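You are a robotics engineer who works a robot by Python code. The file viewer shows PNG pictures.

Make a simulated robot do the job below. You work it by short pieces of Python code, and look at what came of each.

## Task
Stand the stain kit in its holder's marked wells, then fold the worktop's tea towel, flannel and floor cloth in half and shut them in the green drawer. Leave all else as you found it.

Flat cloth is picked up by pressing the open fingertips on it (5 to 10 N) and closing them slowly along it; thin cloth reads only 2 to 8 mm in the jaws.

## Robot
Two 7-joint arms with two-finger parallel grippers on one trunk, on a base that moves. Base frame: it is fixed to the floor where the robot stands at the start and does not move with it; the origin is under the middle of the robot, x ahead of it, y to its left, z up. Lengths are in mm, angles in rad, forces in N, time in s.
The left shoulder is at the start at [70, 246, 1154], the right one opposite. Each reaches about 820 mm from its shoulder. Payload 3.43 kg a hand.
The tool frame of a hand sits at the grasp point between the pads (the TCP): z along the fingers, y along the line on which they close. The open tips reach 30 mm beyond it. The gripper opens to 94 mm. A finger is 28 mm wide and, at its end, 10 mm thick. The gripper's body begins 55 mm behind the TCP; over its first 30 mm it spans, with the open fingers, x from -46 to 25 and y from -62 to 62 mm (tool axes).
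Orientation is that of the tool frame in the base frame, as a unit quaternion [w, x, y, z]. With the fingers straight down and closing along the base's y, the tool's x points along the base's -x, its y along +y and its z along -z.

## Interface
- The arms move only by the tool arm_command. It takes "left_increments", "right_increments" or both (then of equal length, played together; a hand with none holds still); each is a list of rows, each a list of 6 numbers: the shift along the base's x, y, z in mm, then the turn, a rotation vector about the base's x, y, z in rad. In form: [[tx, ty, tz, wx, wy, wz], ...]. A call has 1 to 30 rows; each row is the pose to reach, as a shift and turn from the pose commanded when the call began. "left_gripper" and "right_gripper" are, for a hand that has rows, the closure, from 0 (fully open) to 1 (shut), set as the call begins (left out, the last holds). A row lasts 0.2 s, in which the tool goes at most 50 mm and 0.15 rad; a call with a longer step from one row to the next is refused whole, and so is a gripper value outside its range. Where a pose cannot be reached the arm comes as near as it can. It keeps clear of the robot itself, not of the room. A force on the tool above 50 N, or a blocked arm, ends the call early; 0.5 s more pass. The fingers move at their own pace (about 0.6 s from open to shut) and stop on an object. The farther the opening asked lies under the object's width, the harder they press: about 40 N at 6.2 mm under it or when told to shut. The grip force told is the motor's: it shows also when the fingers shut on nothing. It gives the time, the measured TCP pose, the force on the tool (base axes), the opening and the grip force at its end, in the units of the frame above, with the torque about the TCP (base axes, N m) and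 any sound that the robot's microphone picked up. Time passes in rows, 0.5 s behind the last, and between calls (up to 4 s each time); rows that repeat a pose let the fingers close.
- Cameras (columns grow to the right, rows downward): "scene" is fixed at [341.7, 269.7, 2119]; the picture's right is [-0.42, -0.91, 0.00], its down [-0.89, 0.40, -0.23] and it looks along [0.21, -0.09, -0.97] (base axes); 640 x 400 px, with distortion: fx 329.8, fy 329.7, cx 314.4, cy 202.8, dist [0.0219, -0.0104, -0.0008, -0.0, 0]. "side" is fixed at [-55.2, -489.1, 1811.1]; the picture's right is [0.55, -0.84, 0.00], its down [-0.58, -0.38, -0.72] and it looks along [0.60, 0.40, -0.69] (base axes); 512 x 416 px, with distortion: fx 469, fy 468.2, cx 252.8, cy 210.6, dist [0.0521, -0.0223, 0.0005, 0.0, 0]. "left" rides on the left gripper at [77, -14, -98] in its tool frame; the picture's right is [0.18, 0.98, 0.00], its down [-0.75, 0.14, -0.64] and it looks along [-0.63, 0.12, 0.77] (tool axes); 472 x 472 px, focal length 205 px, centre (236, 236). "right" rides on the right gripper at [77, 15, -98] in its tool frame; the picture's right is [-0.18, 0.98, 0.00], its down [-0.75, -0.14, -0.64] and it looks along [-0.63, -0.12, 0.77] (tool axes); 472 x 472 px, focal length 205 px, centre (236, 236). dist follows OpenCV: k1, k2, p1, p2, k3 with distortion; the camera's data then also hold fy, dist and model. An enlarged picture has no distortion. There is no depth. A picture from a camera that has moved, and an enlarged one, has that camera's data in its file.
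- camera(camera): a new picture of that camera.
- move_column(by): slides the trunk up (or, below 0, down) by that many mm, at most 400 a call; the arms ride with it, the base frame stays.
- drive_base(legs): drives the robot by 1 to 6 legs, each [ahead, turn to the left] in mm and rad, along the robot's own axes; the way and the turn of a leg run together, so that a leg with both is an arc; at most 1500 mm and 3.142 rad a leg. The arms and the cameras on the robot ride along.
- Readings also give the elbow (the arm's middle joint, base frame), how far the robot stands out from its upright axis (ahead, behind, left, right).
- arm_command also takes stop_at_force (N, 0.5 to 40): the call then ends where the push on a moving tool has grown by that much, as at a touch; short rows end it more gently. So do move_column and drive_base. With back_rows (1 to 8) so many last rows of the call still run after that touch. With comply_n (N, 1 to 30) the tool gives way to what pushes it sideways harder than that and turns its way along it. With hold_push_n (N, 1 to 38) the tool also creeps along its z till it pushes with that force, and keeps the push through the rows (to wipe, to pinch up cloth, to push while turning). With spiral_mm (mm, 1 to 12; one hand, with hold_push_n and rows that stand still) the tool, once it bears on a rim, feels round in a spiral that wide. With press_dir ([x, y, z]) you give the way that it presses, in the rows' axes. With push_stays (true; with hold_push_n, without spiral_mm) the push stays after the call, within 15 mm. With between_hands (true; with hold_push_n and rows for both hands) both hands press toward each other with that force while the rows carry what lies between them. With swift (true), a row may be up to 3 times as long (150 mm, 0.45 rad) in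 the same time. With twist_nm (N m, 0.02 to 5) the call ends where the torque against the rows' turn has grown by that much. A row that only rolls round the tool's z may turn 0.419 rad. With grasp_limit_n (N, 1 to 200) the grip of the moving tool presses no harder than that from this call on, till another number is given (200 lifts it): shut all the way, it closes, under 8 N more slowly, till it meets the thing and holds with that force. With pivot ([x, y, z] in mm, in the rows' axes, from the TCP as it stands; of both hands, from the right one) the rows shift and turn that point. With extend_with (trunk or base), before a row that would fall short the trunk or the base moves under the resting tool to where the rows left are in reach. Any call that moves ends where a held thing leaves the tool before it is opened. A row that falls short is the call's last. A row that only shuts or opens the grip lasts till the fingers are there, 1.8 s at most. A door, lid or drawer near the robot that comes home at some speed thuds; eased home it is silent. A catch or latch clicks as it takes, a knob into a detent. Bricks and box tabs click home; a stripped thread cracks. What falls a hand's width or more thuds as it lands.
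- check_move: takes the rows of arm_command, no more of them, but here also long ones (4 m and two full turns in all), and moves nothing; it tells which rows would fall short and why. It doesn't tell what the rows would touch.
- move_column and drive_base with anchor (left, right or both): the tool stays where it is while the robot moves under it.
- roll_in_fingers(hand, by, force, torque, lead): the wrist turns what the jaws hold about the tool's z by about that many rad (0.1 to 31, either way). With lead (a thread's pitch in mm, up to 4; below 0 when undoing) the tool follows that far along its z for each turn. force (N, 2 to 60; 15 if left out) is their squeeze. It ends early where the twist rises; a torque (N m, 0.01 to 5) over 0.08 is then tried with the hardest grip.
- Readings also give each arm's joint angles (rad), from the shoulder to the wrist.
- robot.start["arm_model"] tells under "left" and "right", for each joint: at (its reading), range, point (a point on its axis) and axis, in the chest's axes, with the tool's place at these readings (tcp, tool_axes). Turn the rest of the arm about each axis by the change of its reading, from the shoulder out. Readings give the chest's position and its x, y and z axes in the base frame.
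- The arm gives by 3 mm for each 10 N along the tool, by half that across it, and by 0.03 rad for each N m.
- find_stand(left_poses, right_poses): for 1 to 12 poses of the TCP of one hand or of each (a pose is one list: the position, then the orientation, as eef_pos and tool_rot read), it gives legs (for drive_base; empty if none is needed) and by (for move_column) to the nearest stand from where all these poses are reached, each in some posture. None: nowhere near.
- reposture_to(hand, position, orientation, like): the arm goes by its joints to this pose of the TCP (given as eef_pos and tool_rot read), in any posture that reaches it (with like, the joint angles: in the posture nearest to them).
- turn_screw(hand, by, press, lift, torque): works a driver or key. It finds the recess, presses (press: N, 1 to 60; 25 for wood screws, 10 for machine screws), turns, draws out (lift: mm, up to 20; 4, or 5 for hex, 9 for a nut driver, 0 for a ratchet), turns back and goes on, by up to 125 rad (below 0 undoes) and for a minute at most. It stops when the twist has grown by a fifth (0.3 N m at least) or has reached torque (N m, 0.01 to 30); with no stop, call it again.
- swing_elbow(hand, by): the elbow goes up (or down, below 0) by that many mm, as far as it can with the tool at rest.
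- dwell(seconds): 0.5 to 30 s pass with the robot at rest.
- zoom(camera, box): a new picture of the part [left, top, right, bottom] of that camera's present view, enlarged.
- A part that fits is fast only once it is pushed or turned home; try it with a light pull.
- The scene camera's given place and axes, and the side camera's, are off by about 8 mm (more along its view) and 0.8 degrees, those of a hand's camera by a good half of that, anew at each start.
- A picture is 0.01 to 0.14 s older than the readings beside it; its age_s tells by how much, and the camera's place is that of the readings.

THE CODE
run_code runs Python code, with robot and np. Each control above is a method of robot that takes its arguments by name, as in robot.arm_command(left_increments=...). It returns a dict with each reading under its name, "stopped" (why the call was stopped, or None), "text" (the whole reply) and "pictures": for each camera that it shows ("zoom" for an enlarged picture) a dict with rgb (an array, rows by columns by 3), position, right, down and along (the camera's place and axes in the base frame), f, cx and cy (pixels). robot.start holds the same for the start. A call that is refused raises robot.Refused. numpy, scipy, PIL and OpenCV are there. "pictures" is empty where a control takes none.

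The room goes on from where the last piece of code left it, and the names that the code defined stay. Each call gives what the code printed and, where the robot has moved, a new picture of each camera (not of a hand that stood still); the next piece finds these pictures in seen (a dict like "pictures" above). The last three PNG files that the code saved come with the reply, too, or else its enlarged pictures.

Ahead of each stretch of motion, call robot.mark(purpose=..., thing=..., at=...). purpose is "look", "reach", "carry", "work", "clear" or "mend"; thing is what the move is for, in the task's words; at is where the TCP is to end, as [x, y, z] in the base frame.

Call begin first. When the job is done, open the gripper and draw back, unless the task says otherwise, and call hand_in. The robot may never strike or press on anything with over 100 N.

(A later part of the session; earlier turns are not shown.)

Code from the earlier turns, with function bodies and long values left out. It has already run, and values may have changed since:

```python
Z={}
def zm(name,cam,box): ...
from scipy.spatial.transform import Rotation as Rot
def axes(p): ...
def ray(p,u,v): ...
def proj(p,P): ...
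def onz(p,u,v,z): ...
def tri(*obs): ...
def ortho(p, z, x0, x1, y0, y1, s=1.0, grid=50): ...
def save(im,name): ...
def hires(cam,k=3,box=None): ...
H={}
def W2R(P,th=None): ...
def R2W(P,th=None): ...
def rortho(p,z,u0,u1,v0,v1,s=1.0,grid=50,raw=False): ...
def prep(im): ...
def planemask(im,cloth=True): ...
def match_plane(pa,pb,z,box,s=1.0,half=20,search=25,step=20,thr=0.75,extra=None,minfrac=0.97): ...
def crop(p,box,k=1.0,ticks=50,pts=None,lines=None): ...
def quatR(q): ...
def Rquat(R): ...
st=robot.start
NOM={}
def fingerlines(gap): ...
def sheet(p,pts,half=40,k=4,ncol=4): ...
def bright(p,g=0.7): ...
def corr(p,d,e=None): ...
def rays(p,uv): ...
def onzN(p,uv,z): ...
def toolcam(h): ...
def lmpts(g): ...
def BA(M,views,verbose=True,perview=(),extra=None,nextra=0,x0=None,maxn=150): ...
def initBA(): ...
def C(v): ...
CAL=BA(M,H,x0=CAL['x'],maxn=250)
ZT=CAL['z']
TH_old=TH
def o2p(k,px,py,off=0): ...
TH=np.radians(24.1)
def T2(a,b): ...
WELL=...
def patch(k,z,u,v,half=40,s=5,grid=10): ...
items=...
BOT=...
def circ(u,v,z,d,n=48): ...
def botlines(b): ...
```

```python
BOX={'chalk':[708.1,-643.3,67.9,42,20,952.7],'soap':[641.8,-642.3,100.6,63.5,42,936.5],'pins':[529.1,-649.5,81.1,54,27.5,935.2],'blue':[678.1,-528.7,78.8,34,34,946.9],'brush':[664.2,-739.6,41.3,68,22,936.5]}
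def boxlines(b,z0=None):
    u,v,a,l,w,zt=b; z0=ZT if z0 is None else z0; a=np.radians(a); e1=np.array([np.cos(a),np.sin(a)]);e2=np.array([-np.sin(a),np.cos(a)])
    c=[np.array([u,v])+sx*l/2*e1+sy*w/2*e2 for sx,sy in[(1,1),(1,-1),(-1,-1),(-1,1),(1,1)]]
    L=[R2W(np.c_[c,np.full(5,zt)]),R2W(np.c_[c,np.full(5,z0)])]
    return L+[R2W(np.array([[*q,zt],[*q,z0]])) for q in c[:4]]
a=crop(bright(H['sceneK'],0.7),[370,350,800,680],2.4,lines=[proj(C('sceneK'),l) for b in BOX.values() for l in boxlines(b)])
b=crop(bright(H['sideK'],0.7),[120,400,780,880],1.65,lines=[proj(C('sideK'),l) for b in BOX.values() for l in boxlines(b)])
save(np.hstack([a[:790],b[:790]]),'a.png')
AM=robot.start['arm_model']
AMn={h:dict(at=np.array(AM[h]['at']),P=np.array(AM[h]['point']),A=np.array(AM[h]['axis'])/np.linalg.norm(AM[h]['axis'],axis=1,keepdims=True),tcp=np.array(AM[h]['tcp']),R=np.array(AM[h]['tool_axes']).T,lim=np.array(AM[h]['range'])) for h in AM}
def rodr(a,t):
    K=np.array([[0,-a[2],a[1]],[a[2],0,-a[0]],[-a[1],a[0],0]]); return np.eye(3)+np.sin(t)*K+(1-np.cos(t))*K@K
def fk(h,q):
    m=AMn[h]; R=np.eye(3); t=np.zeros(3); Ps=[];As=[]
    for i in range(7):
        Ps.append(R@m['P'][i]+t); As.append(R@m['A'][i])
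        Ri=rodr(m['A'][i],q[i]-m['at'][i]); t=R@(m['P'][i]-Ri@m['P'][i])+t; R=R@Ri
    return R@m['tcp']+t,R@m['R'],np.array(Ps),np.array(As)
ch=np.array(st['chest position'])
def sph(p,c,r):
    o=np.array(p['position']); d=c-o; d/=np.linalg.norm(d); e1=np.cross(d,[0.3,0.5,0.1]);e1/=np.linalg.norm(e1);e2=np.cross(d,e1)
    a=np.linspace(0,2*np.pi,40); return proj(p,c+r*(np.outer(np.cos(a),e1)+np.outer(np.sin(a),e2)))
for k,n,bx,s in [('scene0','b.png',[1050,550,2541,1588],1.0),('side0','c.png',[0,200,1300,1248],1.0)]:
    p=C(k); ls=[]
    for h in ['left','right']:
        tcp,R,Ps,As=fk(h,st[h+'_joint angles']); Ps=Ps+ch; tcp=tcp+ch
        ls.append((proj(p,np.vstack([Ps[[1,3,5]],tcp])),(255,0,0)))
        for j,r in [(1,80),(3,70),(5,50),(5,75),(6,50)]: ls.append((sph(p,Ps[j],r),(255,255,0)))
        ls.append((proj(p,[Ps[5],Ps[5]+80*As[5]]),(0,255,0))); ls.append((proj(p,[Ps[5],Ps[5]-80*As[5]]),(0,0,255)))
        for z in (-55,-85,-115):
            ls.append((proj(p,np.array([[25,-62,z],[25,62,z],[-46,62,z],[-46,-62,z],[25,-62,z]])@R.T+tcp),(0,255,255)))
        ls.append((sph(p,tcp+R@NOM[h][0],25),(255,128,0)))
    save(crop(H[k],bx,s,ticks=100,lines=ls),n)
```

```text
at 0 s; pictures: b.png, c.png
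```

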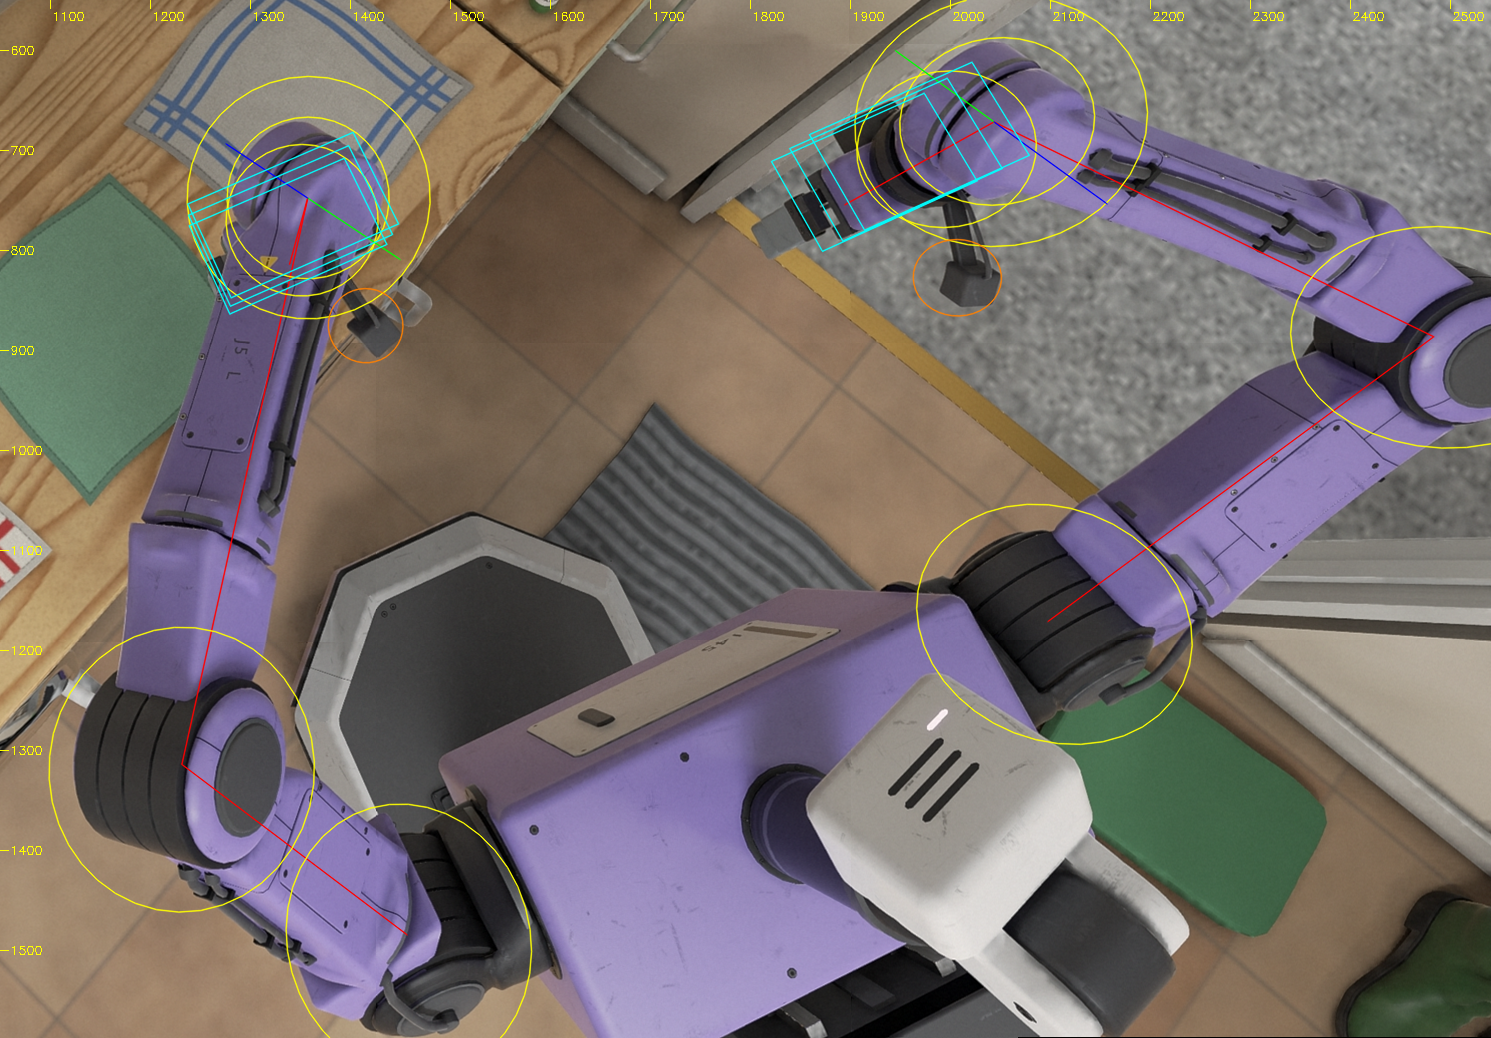

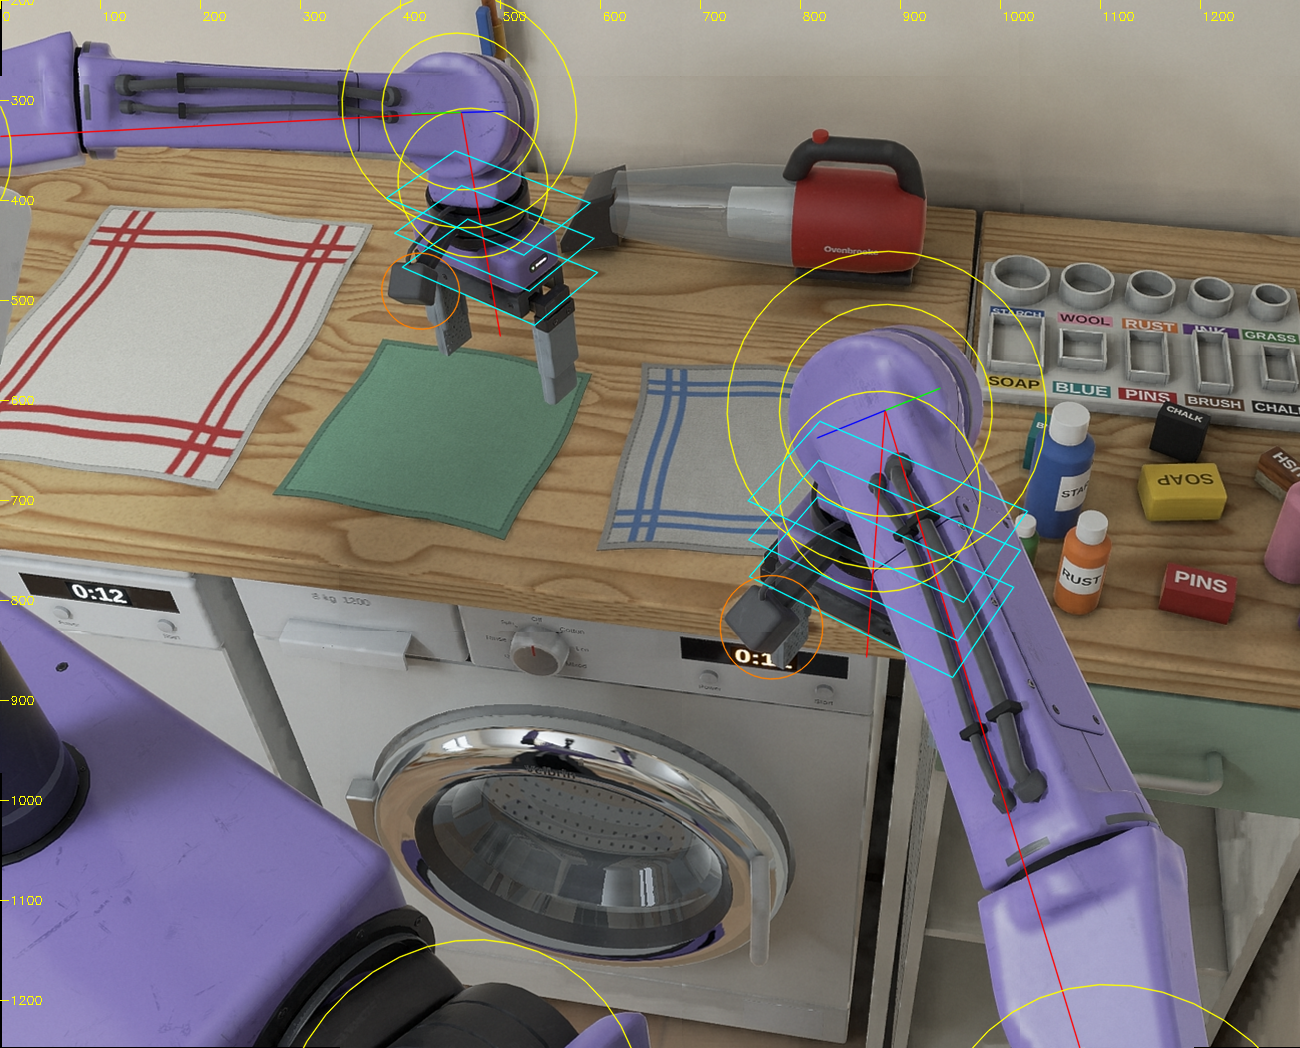

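```python
print(a.shape,b.shape)
save(a,'a1.png');save(b,'b1.png')
# wall/door features
def TT(*o):
    X,e=tri(*[(C(k),u,v) for k,u,v in o]); return W2R(X),e
def OZ(k,u,v,z): return W2R(onz(C(k),u,v,z))
s=1/0.6
print('skirt end floor',OZ('scene0',1018*s,447*s,0),OZ('right0',530,446,0),OZ('left0',175,201,0))
print('wall end',TT(('scene0',1036*s,444*s),('right0',521,422),('left0',197,177)))
print('casing',TT(('scene0',1038*s,457*s),('right0',509,409),('left0',181,153)))
print('table corners',OZ('scene0',1098*s,233*s,ZT),OZ('scene0',829*s,34*s,ZT),OZ('side0',1399,879,ZT),OZ('side0',1308,438,ZT))
print('wall corner line',[OZ('scene0',832*s,5*s,z) for z in (950,1000,1050)],[OZ('side0',1340,405,z) for z in (900,950,1000)])
# wall corner: vertical line seen in two cameras
def vline(obs):
    A=[];b=[]
    for k,u,v in obs:
        o,d=ray(C(k),u,v); o=W2R(o); d=W2R(d); n=np.array([-d[1],d[0]]);n/=np.linalg.norm(n);A.append(n);b.append(n@o[:2])
    return np.linalg.lstsq(np.array(A),np.array(b),rcond=None)[0]
print('corner',vline([('scene0',832*s,5*s),('side0',1340,405),('side0',1470,25)]))
print('washer handle',TT(('side0',759,1160),('right0',853,375)),TT(('side0',757,1058),('right0',893,432)))
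print('knob',TT(('side0',535,856),('right0',1273,388)))
print('drawer front BR',OZ('side0',1330,1022,760), 'TL/BL',OZ('right0',814,688,878),OZ('right0',791,593,760))
print('handle R',TT(('side0',1214,987),('right0',583,722),('scene0',1044*s,323*s)))
print('handle L',TT(('right0',675,675),('scene0',1012*s,363*s)))
print('base',[OZ('scene0',u*s,v*s,z) for u,v in [(915,637),(1003,672),(832,672)] for z in (200,300)],TT(('scene0',915*s,638*s),('right0',985,66)),TT(('scene0',1003*s,672*s),('right0',817,107)))
save(crop(H['side0'],[850,800,1450,1248],2),'c1.png')
```

```text
(792, 1032, 3) (792, 1089, 3)
skirt end floor [ 277.  -816.5    0. ] [ 292.6 -848.8    0. ] [ 266.4 -878.9    0. ]
wall end (array([ 248.2, -844.1,  -12.9]), [16.8, 8.4, 9.3])
casing (array([ 220.5, -833.8,   -6.2]), [2.4, 2.9, 1.3])
table corners [ 467.2 -802.8  907.8] [1059.1 -803.   907.8] [ 477.6 -800.6  907.8] [1059.4 -800.1  907.8]
wall corner line [array([1071.7, -819.8,  950. ]), array([1043.5, -779.7, 1000. ]), array([1015.4, -739.7, 1050. ])] [array([1139.6, -845.6,  900. ]), array([1062.6, -822.2,  950. ]), array([ 985.6, -798.8, 1000. ])]
corner [1077.8 -828.5]
washer handle (array([ 423.3, -305.5,  397.1]), [0.6, 0.6]) (array([ 457. , -301.6,  541.5]), [1.8, 1.8])
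knob (array([487.2, -95.3, 781.2]), [1.7, 1.7])
drawer front BR [ 439.3 -783.2  760. ] TL/BL [ 461.8 -455.4  878. ] [ 446.  -451.5  760. ]
handle R (array([ 437.5, -683.4,  790.5]), [0.3, 0.6, 0.4])
handle L (array([ 432.9, -571. ,  809.6]), [4.2, 4.2])
base [array([ 186.7, -197.3,  200. ]), array([ 199.1, -181.5,  300. ]), array([ -16.8, -272.4,  200. ]), array([   6.2, -252.6,  300. ]), array([280. ,  -5.3, 200. ]), array([287.4,   0.4, 300. ])] (array([ 235.1, -138.4,  572.5]), [3.7, 3.7]) (array([ 132.2, -225.8,  610.5]), [64.2, 64.2])
at 0 s; pictures: a1.png, b1.png, c1.png
```

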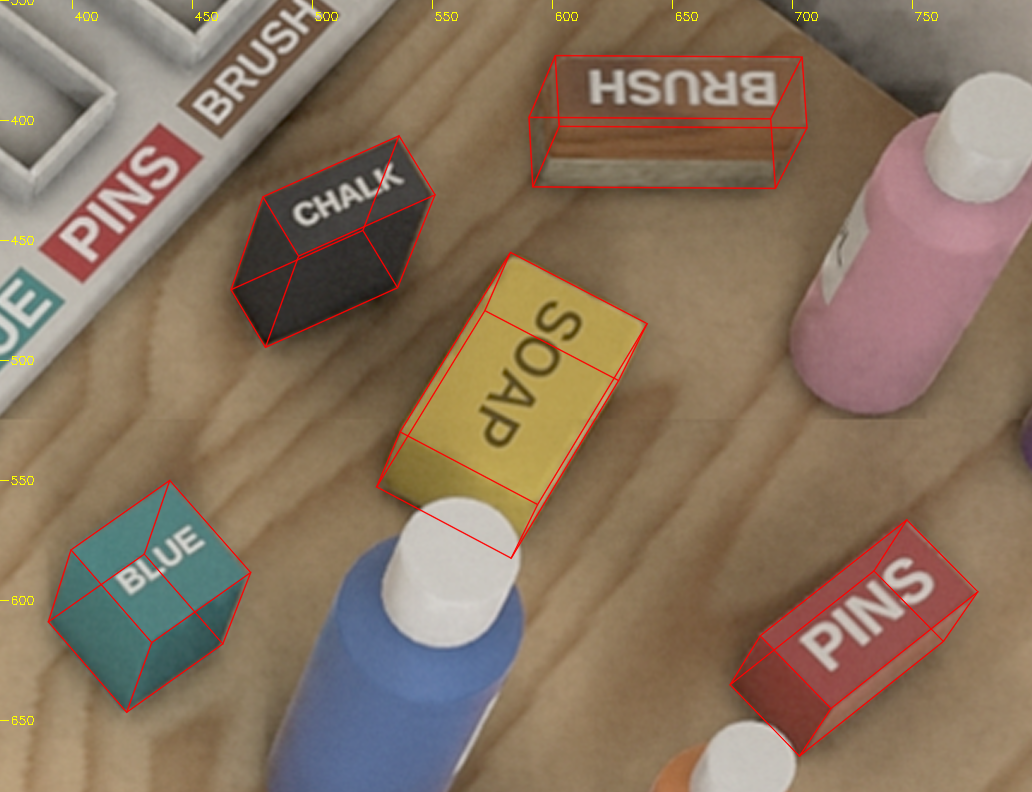

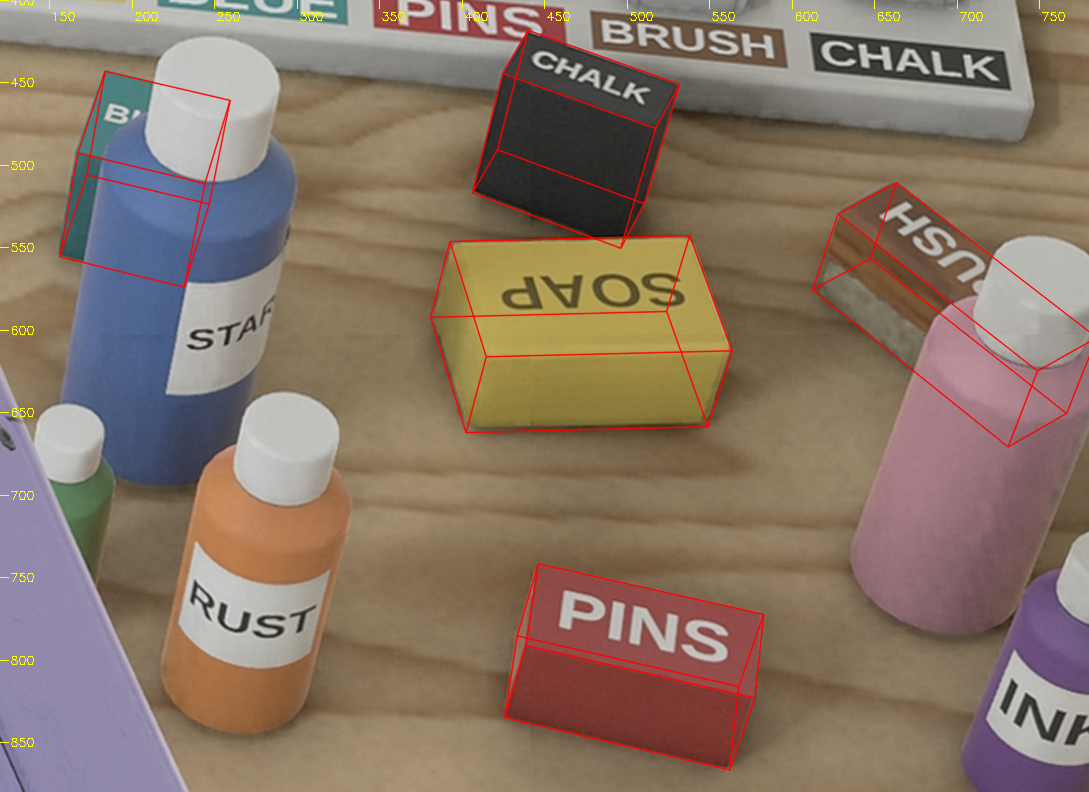

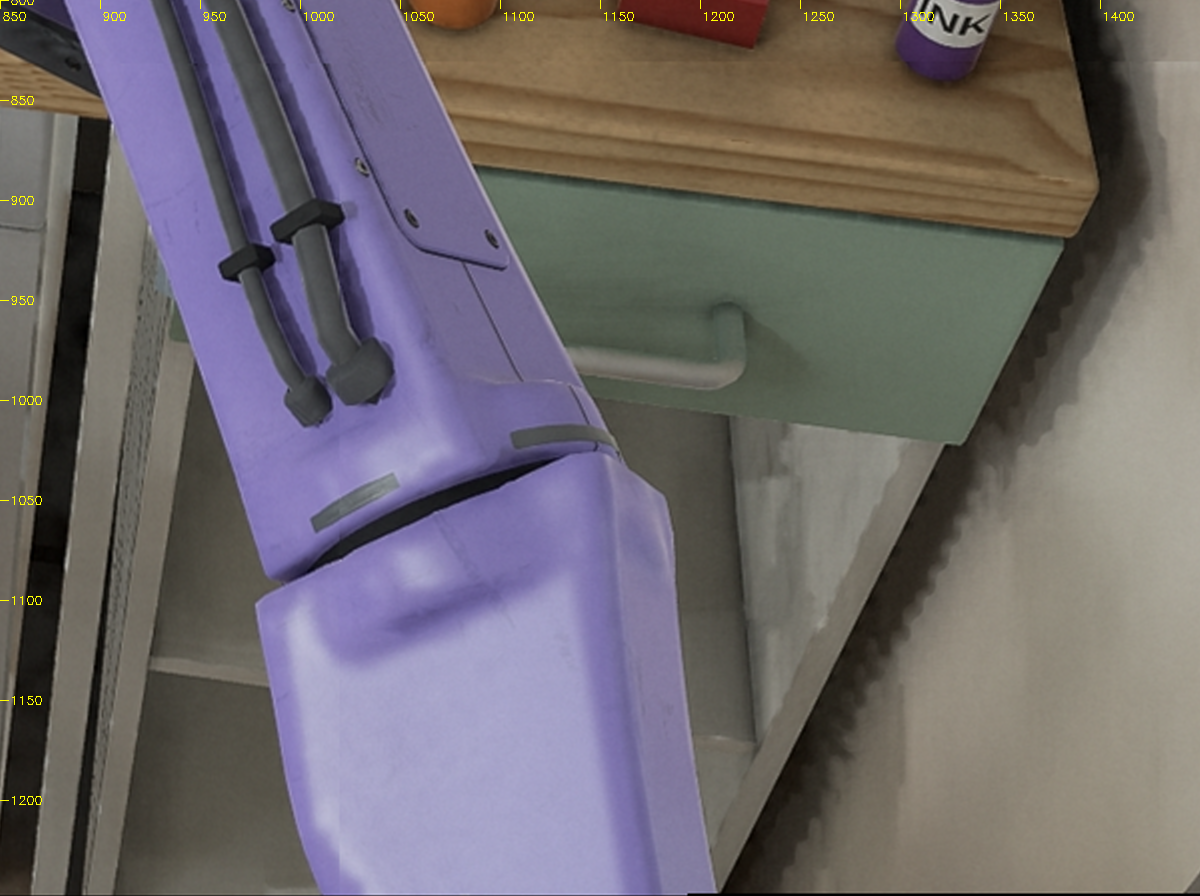

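```python
def onx(h,u,v,x):
    c=corr(toolcam(h),CAL['D'][h]); o,d=ray(c,u,v); return o+d*(x-o[0])/d[0]
for q in [(970,534),(1000,548),(1040,597),(1080,602),(1245,793),(1172,802),(1275,790),(1350,872),(1118,838),(985,598)]:
    print(q,onx('right',*q,13.5),onx('right',*q,17))
r=robot.check_move(right_increments=[[100,0,0,0,0,0],[300,100,0,0,0,0],[600,100,0,0,0,0]])
print(r)
save(crop(H['side0'],[370,230,620,630],3),'a1.png')
```

```text
(970, 534) [13.5 53.4 29. ] [17.  50.9 22.2]
(1000, 548) [13.5 56.4 21.4] [17.  53.8 15. ]
(1040, 597) [13.5 56.2  2.8] [17.  53.6 -2.5]
(1080, 602) [13.5 61.  -0.4] [17.  58.1 -5.5]
(1245, 793) [ 13.5  59.8 -41.6] [ 17.   57.  -44.2]
(1172, 802) [ 13.5  52.3 -41.6] [ 17.   49.9 -44.3]
(1275, 790) [ 13.5  62.8 -41.6] [ 17.   59.8 -44.3]
(1350, 872) [ 13.5  62.4 -52.2] [ 17.   59.4 -54.2]
(1118, 838) [ 13.5  44.8 -45.5] [ 17.   42.8 -47.9]
(985, 598) [13.5 48.2  5.1] [17.  46.  -0.3]
{'stopped': None, 'text': 'right hand would fall short: row 2, 3 (row 2: the arm is stretched; short by 27.0 mm and 0.0 rad; no clear posture reaches the last pose from here; it does with the base 450.0 mm ahead and 0.0 to the left; with extend_with the robot looks for a place from which the rows are in reach)', 'right hand would fall short': 'row 2, 3 (row 2: the arm is stretched; short by 27.0 mm and 0.0 rad; no clear posture reaches the last pose from here; it does with the base 450.0 mm ahead and 0.0 to the left; with extend_with the robot looks for a place from which the rows are in reach)', 'pictures': {}}
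at 0 s; pictures: scene, side, a1.png
```

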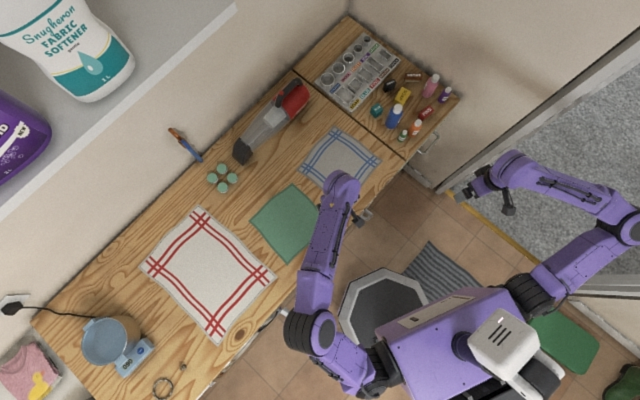

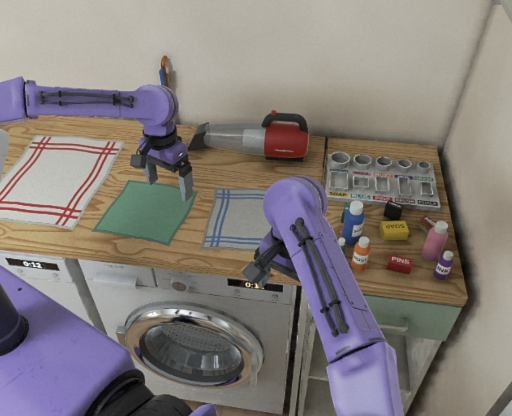

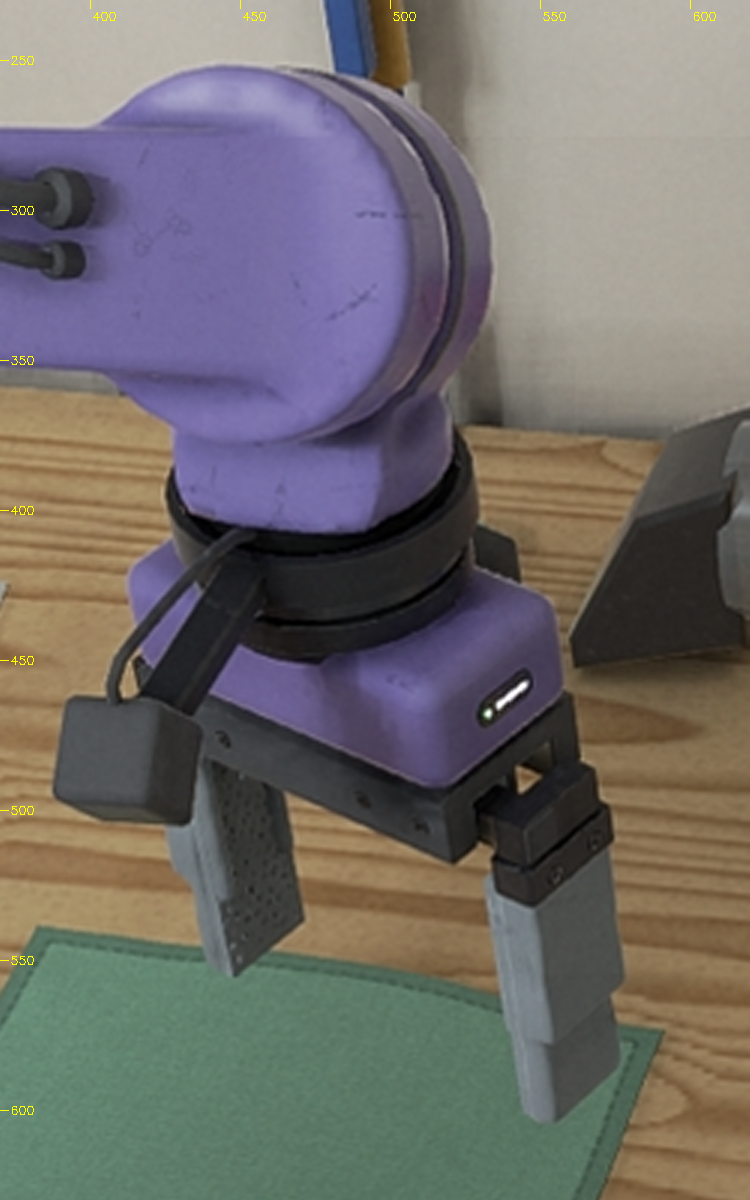

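```python
R0=np.array([[-1,0,0],[0,1,0],[0,0,-1.]])
def Rz(a): return Rot.from_euler('z',a).as_matrix()
def Ry(a): return Rot.from_euler('y',a).as_matrix()
def Rx(a): return Rot.from_euler('x',a).as_matrix()
def ori(al,ph=0,ro=0): return Rz(TH+np.radians(al))@Ry(-np.radians(ph))@Rx(np.radians(ro))@R0
def chest_of(stand):
    u,v,hd,z=stand; return R2W([u,v,z]),Rz(TH+np.radians(hd))
def ik(h,P,R,q0,stand,iters=40,qref=None,kn=0.0):
    c,Rc=chest_of(stand); Pl=Rc.T@(P-c); Rl=Rc.T@R; q=np.array(q0,float); lim=AMn[h]['lim']
    for it in range(iters):
        t,Rt,Ps,As=fk(h,q)
        e=np.r_[(Pl-t)/300,Rot.from_matrix(Rl@Rt.T).as_rotvec()]
        if np.abs(e).max()<2e-4 and kn==0: break
        J=np.vstack([np.cross(As,t-Ps).T/300,As.T])
        free=np.ones(7,bool)
        for _ in range(3):
            Jf=J*free; Ji=Jf.T@np.linalg.inv(Jf@Jf.T+1e-4*np.eye(6)); dq=Ji@e
            if qref is not None: dq+=kn*(np.eye(7)-Ji@Jf)@((qref-q)*free)
            bad=((q+dq<lim[:,0]+0.02)&(dq<0))|((q+dq>lim[:,1]-0.02)&(dq>0))
            if not (bad&free).any(): break
            free&=~bad
        q=np.clip(q+dq*min(1,0.3/max(1e-9,np.abs(dq).max())),lim[:,0]+0.02,lim[:,1]-0.02)
    t,Rt,Ps,As=fk(h,q)
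    err=np.linalg.norm(Pl-t)+300*np.linalg.norm(Rot.from_matrix(Rl@Rt.T).as_rotvec())
    return q,err,W2R(Ps@Rc.T+c)
def track(h,q,poses,stand,n=6,**kw):
    c,Rc=chest_of(stand); out=[]
    for P,R in poses:
        t,Rt,_,_=fk(h,q); t=Rc@t+c; Rt=Rc@Rt; rv=Rot.from_matrix(R@Rt.T).as_rotvec()
        for s in np.linspace(0,1,n+1)[1:]:
            q,err,Ps=ik(h,t+(P-t)*s,Rot.from_rotvec(rv*s).as_matrix()@Rt,q,stand,iters=10 if s<1 else 40,**kw)
        out.append((q.copy(),err,Ps))
    return out
qR0=np.array(st['right_joint angles']); qL0=np.array(st['left_joint angles'])
np.set_printoptions(precision=2,suppress=True,linewidth=170)
def trial(stand,seq):
    o=track('right',qR0,[(R2W(p),ori(a,f)) for n,p,a,f in seq],stand)
    for (n,p,a,f),(q,e,Ps) in zip(seq,o): print('%-9s'%n,q,'err %.1f'%e,'elbow',Ps[3].round(),'wrist',Ps[5].round())
seq=[('grass',(535,-506,965),-70,25),('w',(906,-739,990),-30,25),('rust',(520,-554,985),-30,25),('w',(906,-624,1005),-30,25),('ink',(521,-744,975),-30,25),('w',(906,-683,995),-30,25),('wool',(582,-728,1000),-30,25),('w',(906,-562,1020),-30,25),('starch',(606,-534,1010),-30,25),('w',(906,-496,1030),-30,25),
('pins',(529,-650,945),81,0),('w',(811,-618,965),0,0),('soap',(642,-642,945),100,0),('w',(811,-496,965),0,0),('blue',(678,-529,955),-11,0),('w',(811,-558,975),0,0),('brush',(664,-740,945),-49,0),('w',(811,-678,965),-90,0),('chalk',(708,-643,960),68,0),('w',(811,-738,980),0,0)]
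for stand in [(160,-260,15,1154),(160,-260,15,1230)]:
    print(stand); trial(stand,seq)
```

```text
(160, -260, 15, 1154)
grass     [ 2.89  0.02 -0.03  2.45 -0.64 -0.73  2.38] err 54.9 elbow [ 391. -460. 1427.] wrist [ 553. -420. 1135.]
w         [ 2.18  0.87  0.26  0.9  -0.68 -1.02  0.8 ] err 0.1 elbow [ 515. -644. 1241.] wrist [ 837. -699. 1162.]
rust      [ 2.92 -0.02 -0.49  2.33  0.07 -0.48  0.51] err 165.4 elbow [ 381. -465. 1431.] wrist [ 588. -541. 1177.]
w         [ 2.26  0.29 -0.38  1.15  0.15 -0.78  0.59] err 0.1 elbow [ 536. -509. 1308.] wrist [ 837. -584. 1177.]
ink       [ 2.91  0.15 -1.21  2.43  1.48 -0.38 -1.6 ] err 0.0 elbow [ 383. -529. 1426.] wrist [ 452. -704. 1147.]
w         [ 1.99  0.12 -0.92  1.06  1.15 -0.95  0.1 ] err 0.0 elbow [ 564. -466. 1254.] wrist [ 837. -643. 1167.]
wool      [ 2.79  0.04 -1.06  2.33  1.31 -0.46 -1.15] err 0.0 elbow [ 410. -485. 1420.] wrist [ 513. -688. 1172.]
w         [ 2.06 -0.16 -0.89  1.2   1.12 -0.97  0.29] err 0.0 elbow [ 540. -388. 1274.] wrist [ 837. -522. 1192.]
starch    [ 2.83 -0.35 -0.47  2.35  0.82 -0.46 -0.02] err 59.2 elbow [ 375. -367. 1409.] wrist [ 586. -500. 1185.]
w         [ 2.17 -0.19 -0.67  1.21  0.8  -0.93  0.54] err 0.1 elbow [ 524. -379. 1297.] wrist [ 837. -456. 1202.]
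pins      [ 2.92  0.22 -0.86  2.37  0.2  -0.54 -1.95] err 0.0 elbow [ 390. -542. 1421.] wrist [ 529. -650. 1135.]
w         [ 2.18  0.14 -0.67  1.27  0.89 -1.24 -0.21] err 0.0 elbow [ 544. -473. 1298.] wrist [ 811. -618. 1155.]
soap      [ 2.69  0.28 -0.65  2.01  0.3  -0.72 -2.08] err 0.0 elbow [ 451. -536. 1390.] wrist [ 642. -642. 1135.]
w         [ 2.2  -0.12 -0.59  1.38  0.97 -1.22 -0.05] err 0.0 elbow [ 527. -398. 1304.] wrist [ 811. -496. 1155.]
blue      [ 2.46 -0.24 -0.6   1.99  1.03 -0.95 -0.27] err 0.0 elbow [ 470. -377. 1360.] wrist [ 678. -529. 1145.]
w         [ 2.2  -0.01 -0.66  1.34  0.95 -1.25 -0.14] err 0.0 elbow [ 534. -431. 1307.] wrist [ 811. -558. 1165.]
brush     [ 2.29  0.2  -0.96  1.71  1.04 -1.05  0.02] err 0.0 elbow [ 525. -502. 1326.] wrist [ 664. -740. 1135.]
w         [ 2.04  0.18 -0.89  1.15  1.16 -1.39  1.24] err 0.0 elbow [ 560. -484. 1265.] wrist [ 811. -678. 1155.]
chalk     [ 2.48  0.17 -0.66  1.75  0.64 -0.94 -1.59] err 0.0 elbow [ 494. -495. 1362.] wrist [ 708. -643. 1150.]
w         [ 2.09  0.4  -0.8   0.96  0.96 -1.43 -0.28] err 0.0 elbow [ 552. -546. 1264.] wrist [ 811. -738. 1170.]
(160, -260, 15, 1230)
grass     [ 2.57 -0.33 -0.09  2.49 -0.75 -0.18  2.42] err 21.8 elbow [ 435. -347. 1446.] wrist [ 525. -426. 1132.]
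w         [ 1.98  0.88  0.32  0.86 -0.71 -0.87  0.77] err 0.0 elbow [ 528. -640. 1282.] wrist [ 837. -699. 1162.]
rust      [ 2.86  0.87 -0.32  2.3  -1.53 -0.87  1.95] err 162.3 elbow [ 424. -680. 1395.] wrist [ 583. -535. 1137.]
w         [ 2.09  0.81  0.41  1.14 -1.01 -0.95  1.21] err 0.0 elbow [ 531. -624. 1310.] wrist [ 837. -584. 1177.]
ink       [ 2.93  0.45 -1.    2.33 -2.06 -0.05  1.85] err 69.4 elbow [ 396. -606. 1470.] wrist [ 500. -692. 1163.]
w         [ 1.82  0.12 -0.92  1.03 -2.31  0.86  2.7 ] err 0.0 elbow [ 577. -465. 1283.] wrist [ 836. -643. 1167.]
wool      [ 2.71  0.28 -0.96  2.31 -1.34  0.32  1.08] err 0.0 elbow [ 443. -548. 1469.] wrist [ 513. -688. 1172.]
w         [ 2.18  0.57  0.19  1.2  -0.78 -0.85  1.24] err 0.0 elbow [ 542. -568. 1347.] wrist [ 836. -522. 1192.]
starch    [ 2.66 -0.09 -0.35  2.35  0.13 -0.07  0.46] err 58.6 elbow [ 440. -424. 1474.] wrist [ 586. -495. 1180.]
w         [ 2.14 -0.01 -0.38  1.22  0.3  -0.69  0.74] err 0.1 elbow [ 543. -420. 1362.] wrist [ 837. -456. 1202.]
pins      [ 2.9   0.59 -0.81  2.32 -0.65 -0.35 -1.3 ] err 0.0 elbow [ 408. -633. 1448.] wrist [ 529. -650. 1135.]
w         [ 2.16  0.44 -0.29  1.24  0.29 -1.01 -0.  ] err 0.1 elbow [ 548. -545. 1350.] wrist [ 811. -618. 1155.]
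soap      [ 2.72  0.72 -0.48  1.96 -0.56 -0.63 -1.46] err 0.0 elbow [ 449. -646. 1410.] wrist [ 642. -642. 1135.]
w         [ 2.16  0.19 -0.23  1.35  0.37 -0.95  0.15] err 0.1 elbow [ 549. -473. 1364.] wrist [ 811. -496. 1155.]
blue      [ 2.44  0.18 -0.34  1.96  0.33 -0.55  0.06] err 0.0 elbow [ 504. -485. 1429.] wrist [ 678. -529. 1145.]
w         [ 2.19  0.3  -0.28  1.32  0.34 -0.98  0.06] err 0.0 elbow [ 547. -508. 1366.] wrist [ 811. -558. 1165.]
brush     [ 2.39  0.53 -0.7   1.67  0.46 -0.72  0.24] err 0.0 elbow [ 507. -590. 1391.] wrist [ 664. -740. 1135.]
w         [ 2.02  0.36 -0.59  1.11  0.77 -1.13  1.29] err 0.0 elbow [ 563. -528. 1324.] wrist [ 811. -678. 1155.]
chalk     [ 2.51  0.6  -0.38  1.71 -0.17 -0.74 -1.11] err 0.1 elbow [ 489. -606. 1402.] wrist [ 708. -643. 1150.]
w         [ 2.07  0.63 -0.37  0.94  0.4  -1.21 -0.15] err 0.0 elbow [ 543. -598. 1316.] wrist [ 811. -738. 1170.]
at 0 s; pictures: none, as the robot has not moved
```

```python
def boxpts(x0,x1,y0,y1,z0,z1,d=5):
    xs=np.linspace(x0,x1,max(2,int((x1-x0)/d)+1));ys=np.linspace(y0,y1,max(2,int((y1-y0)/d)+1));zs=np.linspace(z0,z1,max(2,int((z1-z0)/d)+1))
    X,Y,Zz=np.meshgrid(xs,ys,zs,indexing='ij'); m=(X==x0)|(X==x1)|(Y==y0)|(Y==y1)|(Zz==z0)|(Zz==z1)
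    return np.c_[X[m],Y[m],Zz[m]]
def sphpts(c,r,n=120):
    i=np.arange(n)+0.5; ph=np.arccos(1-2*i/n); th=np.pi*(1+5**0.5)*i
    return np.array(c)+r*np.c_[np.cos(th)*np.sin(ph),np.sin(th)*np.sin(ph),np.cos(ph)]
_gp={}
def grip_pts(h,gap):
    key=(h,round(gap))
    if key in _gp: return _gp[key]
    g=gap/2; P=[]
    for s in(1,-1):
        P.append(boxpts(-14,14,g,g+10,2,30,4)*[1,s,1]); P.append(boxpts(-15,15,g,g+15,-55,2,5)*[1,s,1]); P.append(boxpts(-15,15,g,g+15,-72,-55,8)*[1,s,1])
    P.append(boxpts(-25,25,-48,48,-75,-54,7)); P.append(boxpts(-30,30,-52,52,-115,-75,10)); P.append(boxpts(-46,-25,-20,20,-115,-70,10))
    P.append(sphpts(NOM[h][0]+[6,0,-7],26,80)); P.append(sphpts([0,0,-190],55)); P.append(sphpts([0,0,-135],42,60))
    _gp[key]=np.vstack(P); return _gp[key]
ZF=923.5
def sd_cyl(Q,u,v,r,z0,z1):
    a=np.hypot(Q[:,0]-u,Q[:,1]-v)-r; b=np.maximum(z0-Q[:,2],Q[:,2]-z1)
    return np.minimum(np.maximum(a,b),0)+np.hypot(np.maximum(a,0),np.maximum(b,0))
def sd_box(Q,u,v,ang,l,w,z0,z1):
    a=np.radians(ang); du,dv=Q[:,0]-u,Q[:,1]-v
    d=np.c_[np.abs(du*np.cos(a)+dv*np.sin(a))-l/2,np.abs(-du*np.sin(a)+dv*np.cos(a))-w/2,np.maximum(z0-Q[:,2],Q[:,2]-z1)]
    return np.minimum(d.max(1),0)+np.linalg.norm(np.maximum(d,0),axis=1)
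HT={n:(BOT[n][3] if n in BOT else BOX[n][5])-ZT for n in list(BOT)+list(BOX)}
def sd_item(Q,n,placed):
    z0=ZF if placed else ZT; h=HT[n]
    if n in BOT:
        u,v=WELL[n][:2] if placed else BOT[n][:2]
        return np.minimum(sd_cyl(Q,u,v,BOT[n][2]/2,z0,z0+0.79*h),sd_cyl(Q,u,v,BOT[n][4]/2,z0,z0+h))
    u,v,a=(*WELL[n][:2],0) if placed else BOX[n][:3]
    return sd_box(Q,u,v,a,BOX[n][3],BOX[n][4],z0,z0+h)
def scene_sd(Q,done,skip=()):
    out={'wall':(Q[:,1]+826).min(),'table':sd_box(Q,765,0,0,600,1800,870,ZT).min(),'plate':sd_box(Q,847,-613,0,202,318,ZT,ZF).min(),'vac':sd_box(Q,975,-210,0,120,440,ZT,1070).min()}
    for n,w in WELL.items():
        out['w'+n]=(sd_cyl(Q,w[0],w[1],w[2]/2+3,ZF,943.5) if n in BOT else sd_box(Q,w[0],w[1],0,w[2]+6,w[3]+6,ZF,935.7)).min()
        if n not in skip: out[n]=sd_item(Q,n,n in done).min()
    return out
def clear(h,Pr,R,gap,done,skip=(),held=None,ign=()):
    pts=grip_pts(h,gap)
    if held is not None: pts=np.vstack([pts,held])
    Q=W2R(pts@R.T)+Pr
    o=scene_sd(Q,done,skip)
    for k in ign: o.pop(k,None)
    k=min(o,key=o.get); return round(float(o[k]),1),k
order=['grass','rust','ink','wool','starch']
GZ={'grass':46,'ink':54,'rust':66,'wool':78,'starch':92}   # TCP above the bottle's foot
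GZ={n:0.75*HT[n]+3 for n in BOT}
print(GZ)
done=[]
for n in order:
    u,v,d=BOT[n][:3]
    for ph in (20,-20,0):
        print(n,ph,'pick ',' '.join('%d:%d'%(a,clear('right',np.array([u,v,ZT+GZ[n]]),ori(a,ph),d+16,done,[n])[0]) for a in range(-120,181,15)))
        print(n,ph,'place',' '.join('%d:%d'%(a,clear('right',np.array([*WELL[n][:2],ZF+GZ[n]]),ori(a,ph),d+12,done,[n],ign=['w'+n])[0]) for a in range(-120,181,15)))
    done.append(n)
```

```text
{'starch': np.float64(95.96516778087368), 'wool': np.float64(85.01516778087375), 'rust': np.float64(73.61516778087372), 'ink': np.float64(62.440167780873736), 'grass': np.float64(54.86516778087372)}
grass 20 pick  -120:8 -105:12 -90:7 -75:0 -60:-5 -45:-6 -30:-4 -15:-3 0:-6 15:-7 30:-2 45:2 60:2 75:2 90:1 105:-5 120:-8 135:-8 150:-4 165:-3 180:-6
grass 20 place -120:21 -105:21 -90:21 -75:21 -60:21 -45:17 -30:11 -15:7 0:7 15:8 30:0 45:-13 60:-29 75:-45 90:-52 105:-52 120:-44 135:-28 150:-7 165:8 180:7
grass -20 pick  -120:2 -105:2 -90:1 -75:-5 -60:-8 -45:-8 -30:-8 -15:-8 0:-7 15:-7 30:-5 45:0 60:8 75:12 90:7 105:0 120:-5 135:-6 150:-4 165:-3 180:-6
grass -20 place -120:-23 -105:-29 -90:-32 -75:-30 -60:-23 -45:-13 -30:0 -15:8 0:7 15:7 30:11 45:17 60:21 75:21 90:19 105:17 120:18 135:17 150:11 165:7 180:7
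grass 0 pick  -120:9 -105:10 -90:7 -75:6 -60:0 -45:-6 -30:-4 -15:-3 0:-6 15:-4 30:4 45:6 60:9 75:10 90:7 105:6 120:0 135:-6 150:-4 165:-3 180:-6
grass 0 place -120:14 -105:20 -90:24 -75:20 -60:14 -45:8 -30:6 -15:6 0:8 15:6 30:6 45:8 60:-3 75:-14 90:-21 105:-22 120:-17 135:-7 150:6 165:6 180:8
rust 20 pick  -120:8 -105:14 -90:21 -75:23 -60:21 -45:21 -30:23 -15:30 0:33 15:34 30:37 45:28 60:22 75:21 90:21 105:23 120:19 135:12 150:8 165:13 180:11
rust 20 place -120:30 -105:33 -90:37 -75:33 -60:30 -45:26 -30:22 -15:20 0:20 15:21 30:23 45:27 60:30 75:32 90:36 105:32 120:30 135:27 150:23 165:21 180:20
rust -20 pick  -120:22 -105:21 -90:21 -75:23 -60:19 -45:12 -30:8 -15:9 0:3 15:6 30:3 45:12 60:8 75:14 90:21 105:23 120:21 135:21 150:23 165:30 180:33
rust -20 place -120:30 -105:32 -90:36 -75:32 -60:30 -45:27 -30:23 -15:21 0:20 15:20 30:22 45:26 60:30 75:33 90:37 105:33 120:30 135:26 150:22 165:20 180:20
rust 0 pick  -120:24 -105:19 -90:21 -75:23 -60:20 -45:20 -30:26 -15:30 0:31 15:32 30:31 45:31 60:24 75:19 90:21 105:23 120:20 135:20 150:26 165:32 180:34
rust 0 place -120:27 -105:31 -90:36 -75:31 -60:27 -45:24 -30:23 -15:23 0:23 15:23 30:23 45:24 60:27 75:31 90:36 105:31 120:27 135:24 150:23 165:23 180:23
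ink 20 pick  -120:-4 -105:-2 -90:1 -75:3 -60:0 -45:1 -30:3 -15:10 0:17 15:11 30:-5 45:-18 60:-34 75:-50 90:-57 105:-57 120:-49 135:-33 150:-12 165:0 180:4
ink 20 place -120:10 -105:11 -90:11 -75:11 -60:10 -45:3 -30:0 -15:1 0:3 15:1 30:1 45:2 60:9 75:10 90:3 105:3 120:9 135:2 150:1 165:1 180:3
ink -20 pick  -120:-28 -105:-34 -90:-37 -75:-35 -60:-27 -45:-18 -30:-4 -15:0 0:3 15:3 30:3 45:-1 60:-4 75:-2 90:1 105:3 120:0 135:1 150:3 165:10 180:17
ink -20 place -120:9 -105:15 -90:22 -75:15 -60:9 -45:2 -30:1 -15:1 0:3 15:1 30:0 45:3 60:10 75:11 90:11 105:11 120:10 135:3 150:0 165:1 180:3
ink 0 pick  -120:8 -105:1 -90:1 -75:3 -60:0 -45:2 -30:9 -15:18 0:23 15:23 30:22 45:8 60:-8 75:-19 90:-26 105:-27 120:-22 135:-12 150:2 165:18 180:24
ink 0 place -120:17 -105:23 -90:28 -75:23 -60:17 -45:8 -30:1 -15:1 0:3 15:1 30:1 45:8 60:17 75:23 90:28 105:23 120:17 135:8 150:1 165:1 180:3
wool 20 pick  -120:28 -105:31 -90:33 -75:35 -60:39 -45:37 -30:39 -15:40 0:41 15:26 30:10 45:-3 60:-19 75:-35 90:-42 105:-42 120:-34 135:-18 150:2 165:25 180:41
wool 20 place -120:12 -105:2 -90:0 -75:7 -60:12 -45:3 -30:0 -15:5 0:6 15:3 30:4 45:12 60:22 75:29 90:34 105:29 120:22 135:12 150:4 165:3 180:6
wool -20 pick  -120:-13 -105:-19 -90:-22 -75:-20 -60:-12 -45:-3 -30:10 -15:26 0:41 15:39 30:36 45:30 60:28 75:31 90:30 105:27 120:28 135:32 150:38 165:40 180:41
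wool -20 place -120:22 -105:29 -90:34 -75:29 -60:22 -45:12 -30:4 -15:3 0:6 15:5 30:0 45:3 60:12 75:20 90:29 105:20 120:12 135:3 150:0 165:5 180:6
wool 0 pick  -120:31 -105:30 -90:30 -75:34 -60:37 -45:39 -30:37 -15:38 0:41 15:37 30:31 45:23 60:6 75:-4 90:-11 105:-12 120:-7 135:3 150:17 165:36 180:41
wool 0 place -120:21 -105:29 -90:37 -75:29 -60:21 -45:12 -30:5 -15:5 0:7 15:5 30:5 45:12 60:21 75:29 90:37 105:29 120:21 135:12 150:5 165:5 180:7
starch 20 pick  -120:29 -105:26 -90:26 -75:29 -60:32 -45:34 -30:37 -15:43 0:49 15:43 30:37 45:34 60:30 75:27 90:26 105:27 120:30 135:36 150:43 165:53 180:52
starch 20 place -120:-5 -105:-5 -90:-5 -75:6 -60:4 -45:3 -30:-1 -15:2 0:4 15:2 30:3 45:12 60:21 75:30 90:30 105:30 120:21 135:12 150:3 165:2 180:4
starch -20 pick  -120:30 -105:27 -90:26 -75:27 -60:30 -45:36 -30:43 -15:53 0:52 15:52 30:45 45:37 60:29 75:26 90:26 105:29 120:32 135:34 150:37 165:43 180:49
starch -20 place -120:21 -105:30 -90:30 -75:30 -60:21 -45:12 -30:3 -15:2 0:4 15:2 30:-1 45:3 60:0 75:1 90:0 105:7 120:4 135:3 150:-1 165:2 180:4
starch 0 pick  -120:28 -105:28 -90:28 -75:28 -60:29 -45:32 -30:37 -15:45 0:52 15:44 30:38 45:31 60:28 75:28 90:28 105:28 120:29 135:32 150:37 165:45 180:52
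starch 0 place -120:22 -105:29 -90:29 -75:30 -60:21 -45:12 -30:4 -15:2 0:5 15:2 30:4 45:12 60:22 75:28 90:28 105:25 120:21 135:12 150:4 165:2 180:5
at 0 s; pictures: none, as the robot has not moved
```

```python
def shoulder(h,stand):
    c,Rc=chest_of(stand); return W2R(c+Rc@np.array([69.8,246.3 if h=='left' else -246.3,0]))
def wdist(h,Pr,R,stand): return np.linalg.norm(Pr+W2R(R@np.array([0,0,-190.]))-shoulder(h,stand))
stand=(160,-250,17,1154)
print(shoulder('right',stand))
order=['grass','ink','rust','wool','starch']
GZ={n:0.75*HT[n]+9 for n in BOT}
done=[]
for n in order:
    u,v,d=BOT[n][:3]; print('==',n)
    for ph in (24,18,12,-12,-18,-24):
        A=range(-90,166,15); Pp=np.array([u,v,ZT+GZ[n]]); Pw=np.array([*WELL[n][:2],ZF+GZ[n]])
        pk=[(a,clear('right',Pp,ori(a,ph),d+14,done,[n])[0],wdist('right',Pp,ori(a,ph),stand)) for a in A]
        pl=[(a,clear('right',Pw,ori(a,ph),d+10,done,[n],ign=['w'+n])[0],max(wdist('right',Pw+[0,0,z],ori(a,ph),stand) for z in(0,35))) for a in A]
        print(ph,'pick',' '.join('%d:%d/%d'%x for x in pk if x[1]>=6 and x[2]>250)); print('   place',' '.join('%d:%d/%d'%x for x in pl if x[1]>=4 and x[2]<610))
    done.append(n)
```

```text
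[ 298.76 -465.13 1154.  ]
== grass
24 pick 
   place -60:27/606 -45:21/595 -30:15/590 -15:12/591 0:10/597 15:12/609
18 pick 90:6/256
   place -30:13/609 -15:11/609
12 pick 90:7/250
   place 
-12 pick -90:7/250 45:6/264 60:11/256
   place 
-18 pick -90:6/256 60:10/266 75:12/252
   place 150:13/609 165:11/609
-24 pick 60:8/276 75:12/259
   place 120:26/606 135:21/595 150:15/590 165:12/591
== ink
24 pick -15:9/297 0:15/313 15:8/332
   place -75:16/606 -60:10/590 -45:4/577 -30:5/571 -15:10/569 0:12/574 15:8/584 30:9/599
18 pick -15:11/310 0:18/322 15:13/337
   place -60:13/603 -45:6/594 -30:5/589 -15:10/588 0:12/592 15:9/600
12 pick -30:6/319 -15:14/325 0:20/333 15:17/342 30:7/352 165:9/388
   place -30:6/609 -15:10/608
-12 pick -15:9/388 0:14/382 15:15/373 30:13/364 45:8/354 150:6/319 165:14/325
   place 150:6/609 165:10/608
-18 pick 0:8/395 15:9/383 30:7/369 165:11/310
   place 120:13/603 135:6/594 150:5/589 165:10/588
-24 pick 165:9/297
   place 105:16/606 120:10/590 135:4/577 150:5/571 165:10/569
== rust
24 pick 75:22/259 90:22/276 105:24/291 120:20/303 135:12/311 150:6/315 165:12/315
   place -75:16/596 -60:9/578 -15:7/553 0:9/556 15:8/564 30:7/578 45:14/595
18 pick 75:22/252 90:22/266 105:24/278 120:20/287 135:12/293 150:11/297 165:20/297
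   place -75:19/604 -60:12/591 -45:4/581 -15:7/572 0:9/574 15:8/581 30:8/591 45:15/603
12 pick 90:22/256 105:24/264 120:21/271 135:14/275 150:16/278 165:27/278
   place -60:14/604 -45:7/598 -30:4/593 -15:7/592 0:9/593 15:8/597 30:8/604
-12 pick -90:22/256 -75:24/264 -60:21/271 -45:14/275 -30:16/278 -15:19/278 0:18/276 15:20/271 30:18/265 45:21/257
   place 120:14/604 135:7/598 150:4/593 165:7/592
-18 pick -90:22/266 -75:24/278 -60:20/287 -45:12/293 -30:11/297 -15:13/297 0:9/294 15:11/287 30:9/278 45:15/267 60:11/253
   place 105:19/604 120:12/591 135:4/581 165:7/572
-24 pick -90:22/276 -75:24/291 -60:20/303 -45:12/311 -30:6/315 -15:8/315 45:11/278 60:6/260
   place 105:16/596 120:9/578 165:7/553
== wool
24 pick -90:39/339 -75:42/324 -60:44/314 -45:42/309 -30:43/312 -15:45/320 0:42/334 15:23/352 165:22/456
   place -75:4/591 -60:10/573 -15:6/542 0:8/543 15:7/549 30:7/561 45:14/577 60:22/595
18 pick -90:38/350 -75:40/339 -60:43/331 -45:42/328 -30:44/330 -15:45/336 0:42/346 15:28/359 30:13/374 165:27/440
   place -75:12/598 -60:13/584 -45:4/573 -15:6/561 0:8/562 15:7/567 30:8/575 45:15/587 60:24/601
12 pick -90:38/362 -75:39/355 -60:42/350 -45:42/348 -30:44/349 -15:43/353 0:42/360 15:32/368 30:22/378 45:8/388 150:7/426 165:31/423
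   place -75:23/605 -60:15/596 -45:7/589 -15:6/581 0:8/581 15:6/584 30:8/590 45:15/598 60:24/607
-12 pick -60:8/425 -45:15/427 -30:23/426 -15:33/423 0:42/417 15:43/410 30:38/401 45:35/391 60:27/380 75:18/371 90:12/362 105:11/355 120:13/350 135:19/348 150:30/349 165:42/353
   place 105:23/605 120:15/596 135:7/589 165:6/581
-18 pick -30:13/444 -15:28/440 0:42/432 15:45/421 30:40/408 45:35/393 60:34/378 75:30/363 90:25/350 105:23/339 120:24/331 135:28/328 150:36/330 165:45/336
   place 105:20/598 120:13/584 135:4/573 165:6/561
-24 pick -15:23/456 0:42/446 15:45/433 30:42/416 45:36/397 60:34/377 75:35/357 90:39/339 105:36/324 120:36/314 135:38/309 150:43/312 165:45/320
   place 105:18/591 120:10/573 165:6/542
== starch
24 pick -90:32/308 -75:34/288 -60:37/270 -45:40/254 15:48/250 30:44/264 45:40/282 60:36/302 75:32/322 90:32/341 105:33/358 120:36/372 135:42/383 150:49/390 165:58/393
   place -75:6/594 0:5/536 15:5/541 30:5/550 45:12/564 60:22/582 75:30/602
18 pick -90:32/309 -75:34/294 -60:37/280 -45:40/269 -30:42/261 -15:47/258 0:53/260 15:47/266 30:43/276 45:39/289 60:36/304 75:33/319 90:32/334 105:33/347 120:35/358 135:40/367 150:46/372 165:55/375
   place -75:13/598 -60:7/584 -45:4/572 0:5/556 15:4/559 30:6/566 45:14/577 60:24/590 75:31/604
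12 pick -90:33/311 -75:36/301 -60:37/292 -45:38/285 -30:42/280 -15:47/278 0:53/279 15:47/283 30:42/289 45:38/298 60:36/308 75:34/318 90:32/328 105:33/337 120:35/345 135:38/351 150:44/355 165:52/356
   place -75:19/604 -60:12/594 -45:6/586 0:5/576 15:4/578 30:7/582 45:15/589 60:24/598 75:31/608
-12 pick -90:32/328 -75:33/337 -60:35/345 -45:38/351 -30:44/355 -15:52/356 0:57/355 15:51/352 30:45/347 45:38/340 60:33/331 75:32/321 90:33/311 105:36/301 120:37/292 135:38/285 150:42/280 165:47/278
   place 105:15/604 120:12/594 135:6/586
-18 pick -90:32/334 -75:33/347 -60:35/358 -45:40/367 -30:46/372 -15:55/375 0:57/374 15:54/369 30:47/361 45:40/351 60:34/338 75:32/324 90:32/309 105:34/294 120:37/280 135:40/269 150:42/261 165:47/258
   place 105:10/598 120:7/584 135:4/572
-24 pick -90:32/341 -75:33/358 -60:36/372 -45:42/383 -30:49/390 -15:58/393 0:57/391 15:57/385 30:50/376 45:42/363 60:36/347 75:32/328 90:32/308 105:34/288 120:37/270 135:40/254
   place 105:7/594
at 0 s; pictures: none, as the robot has not moved
```

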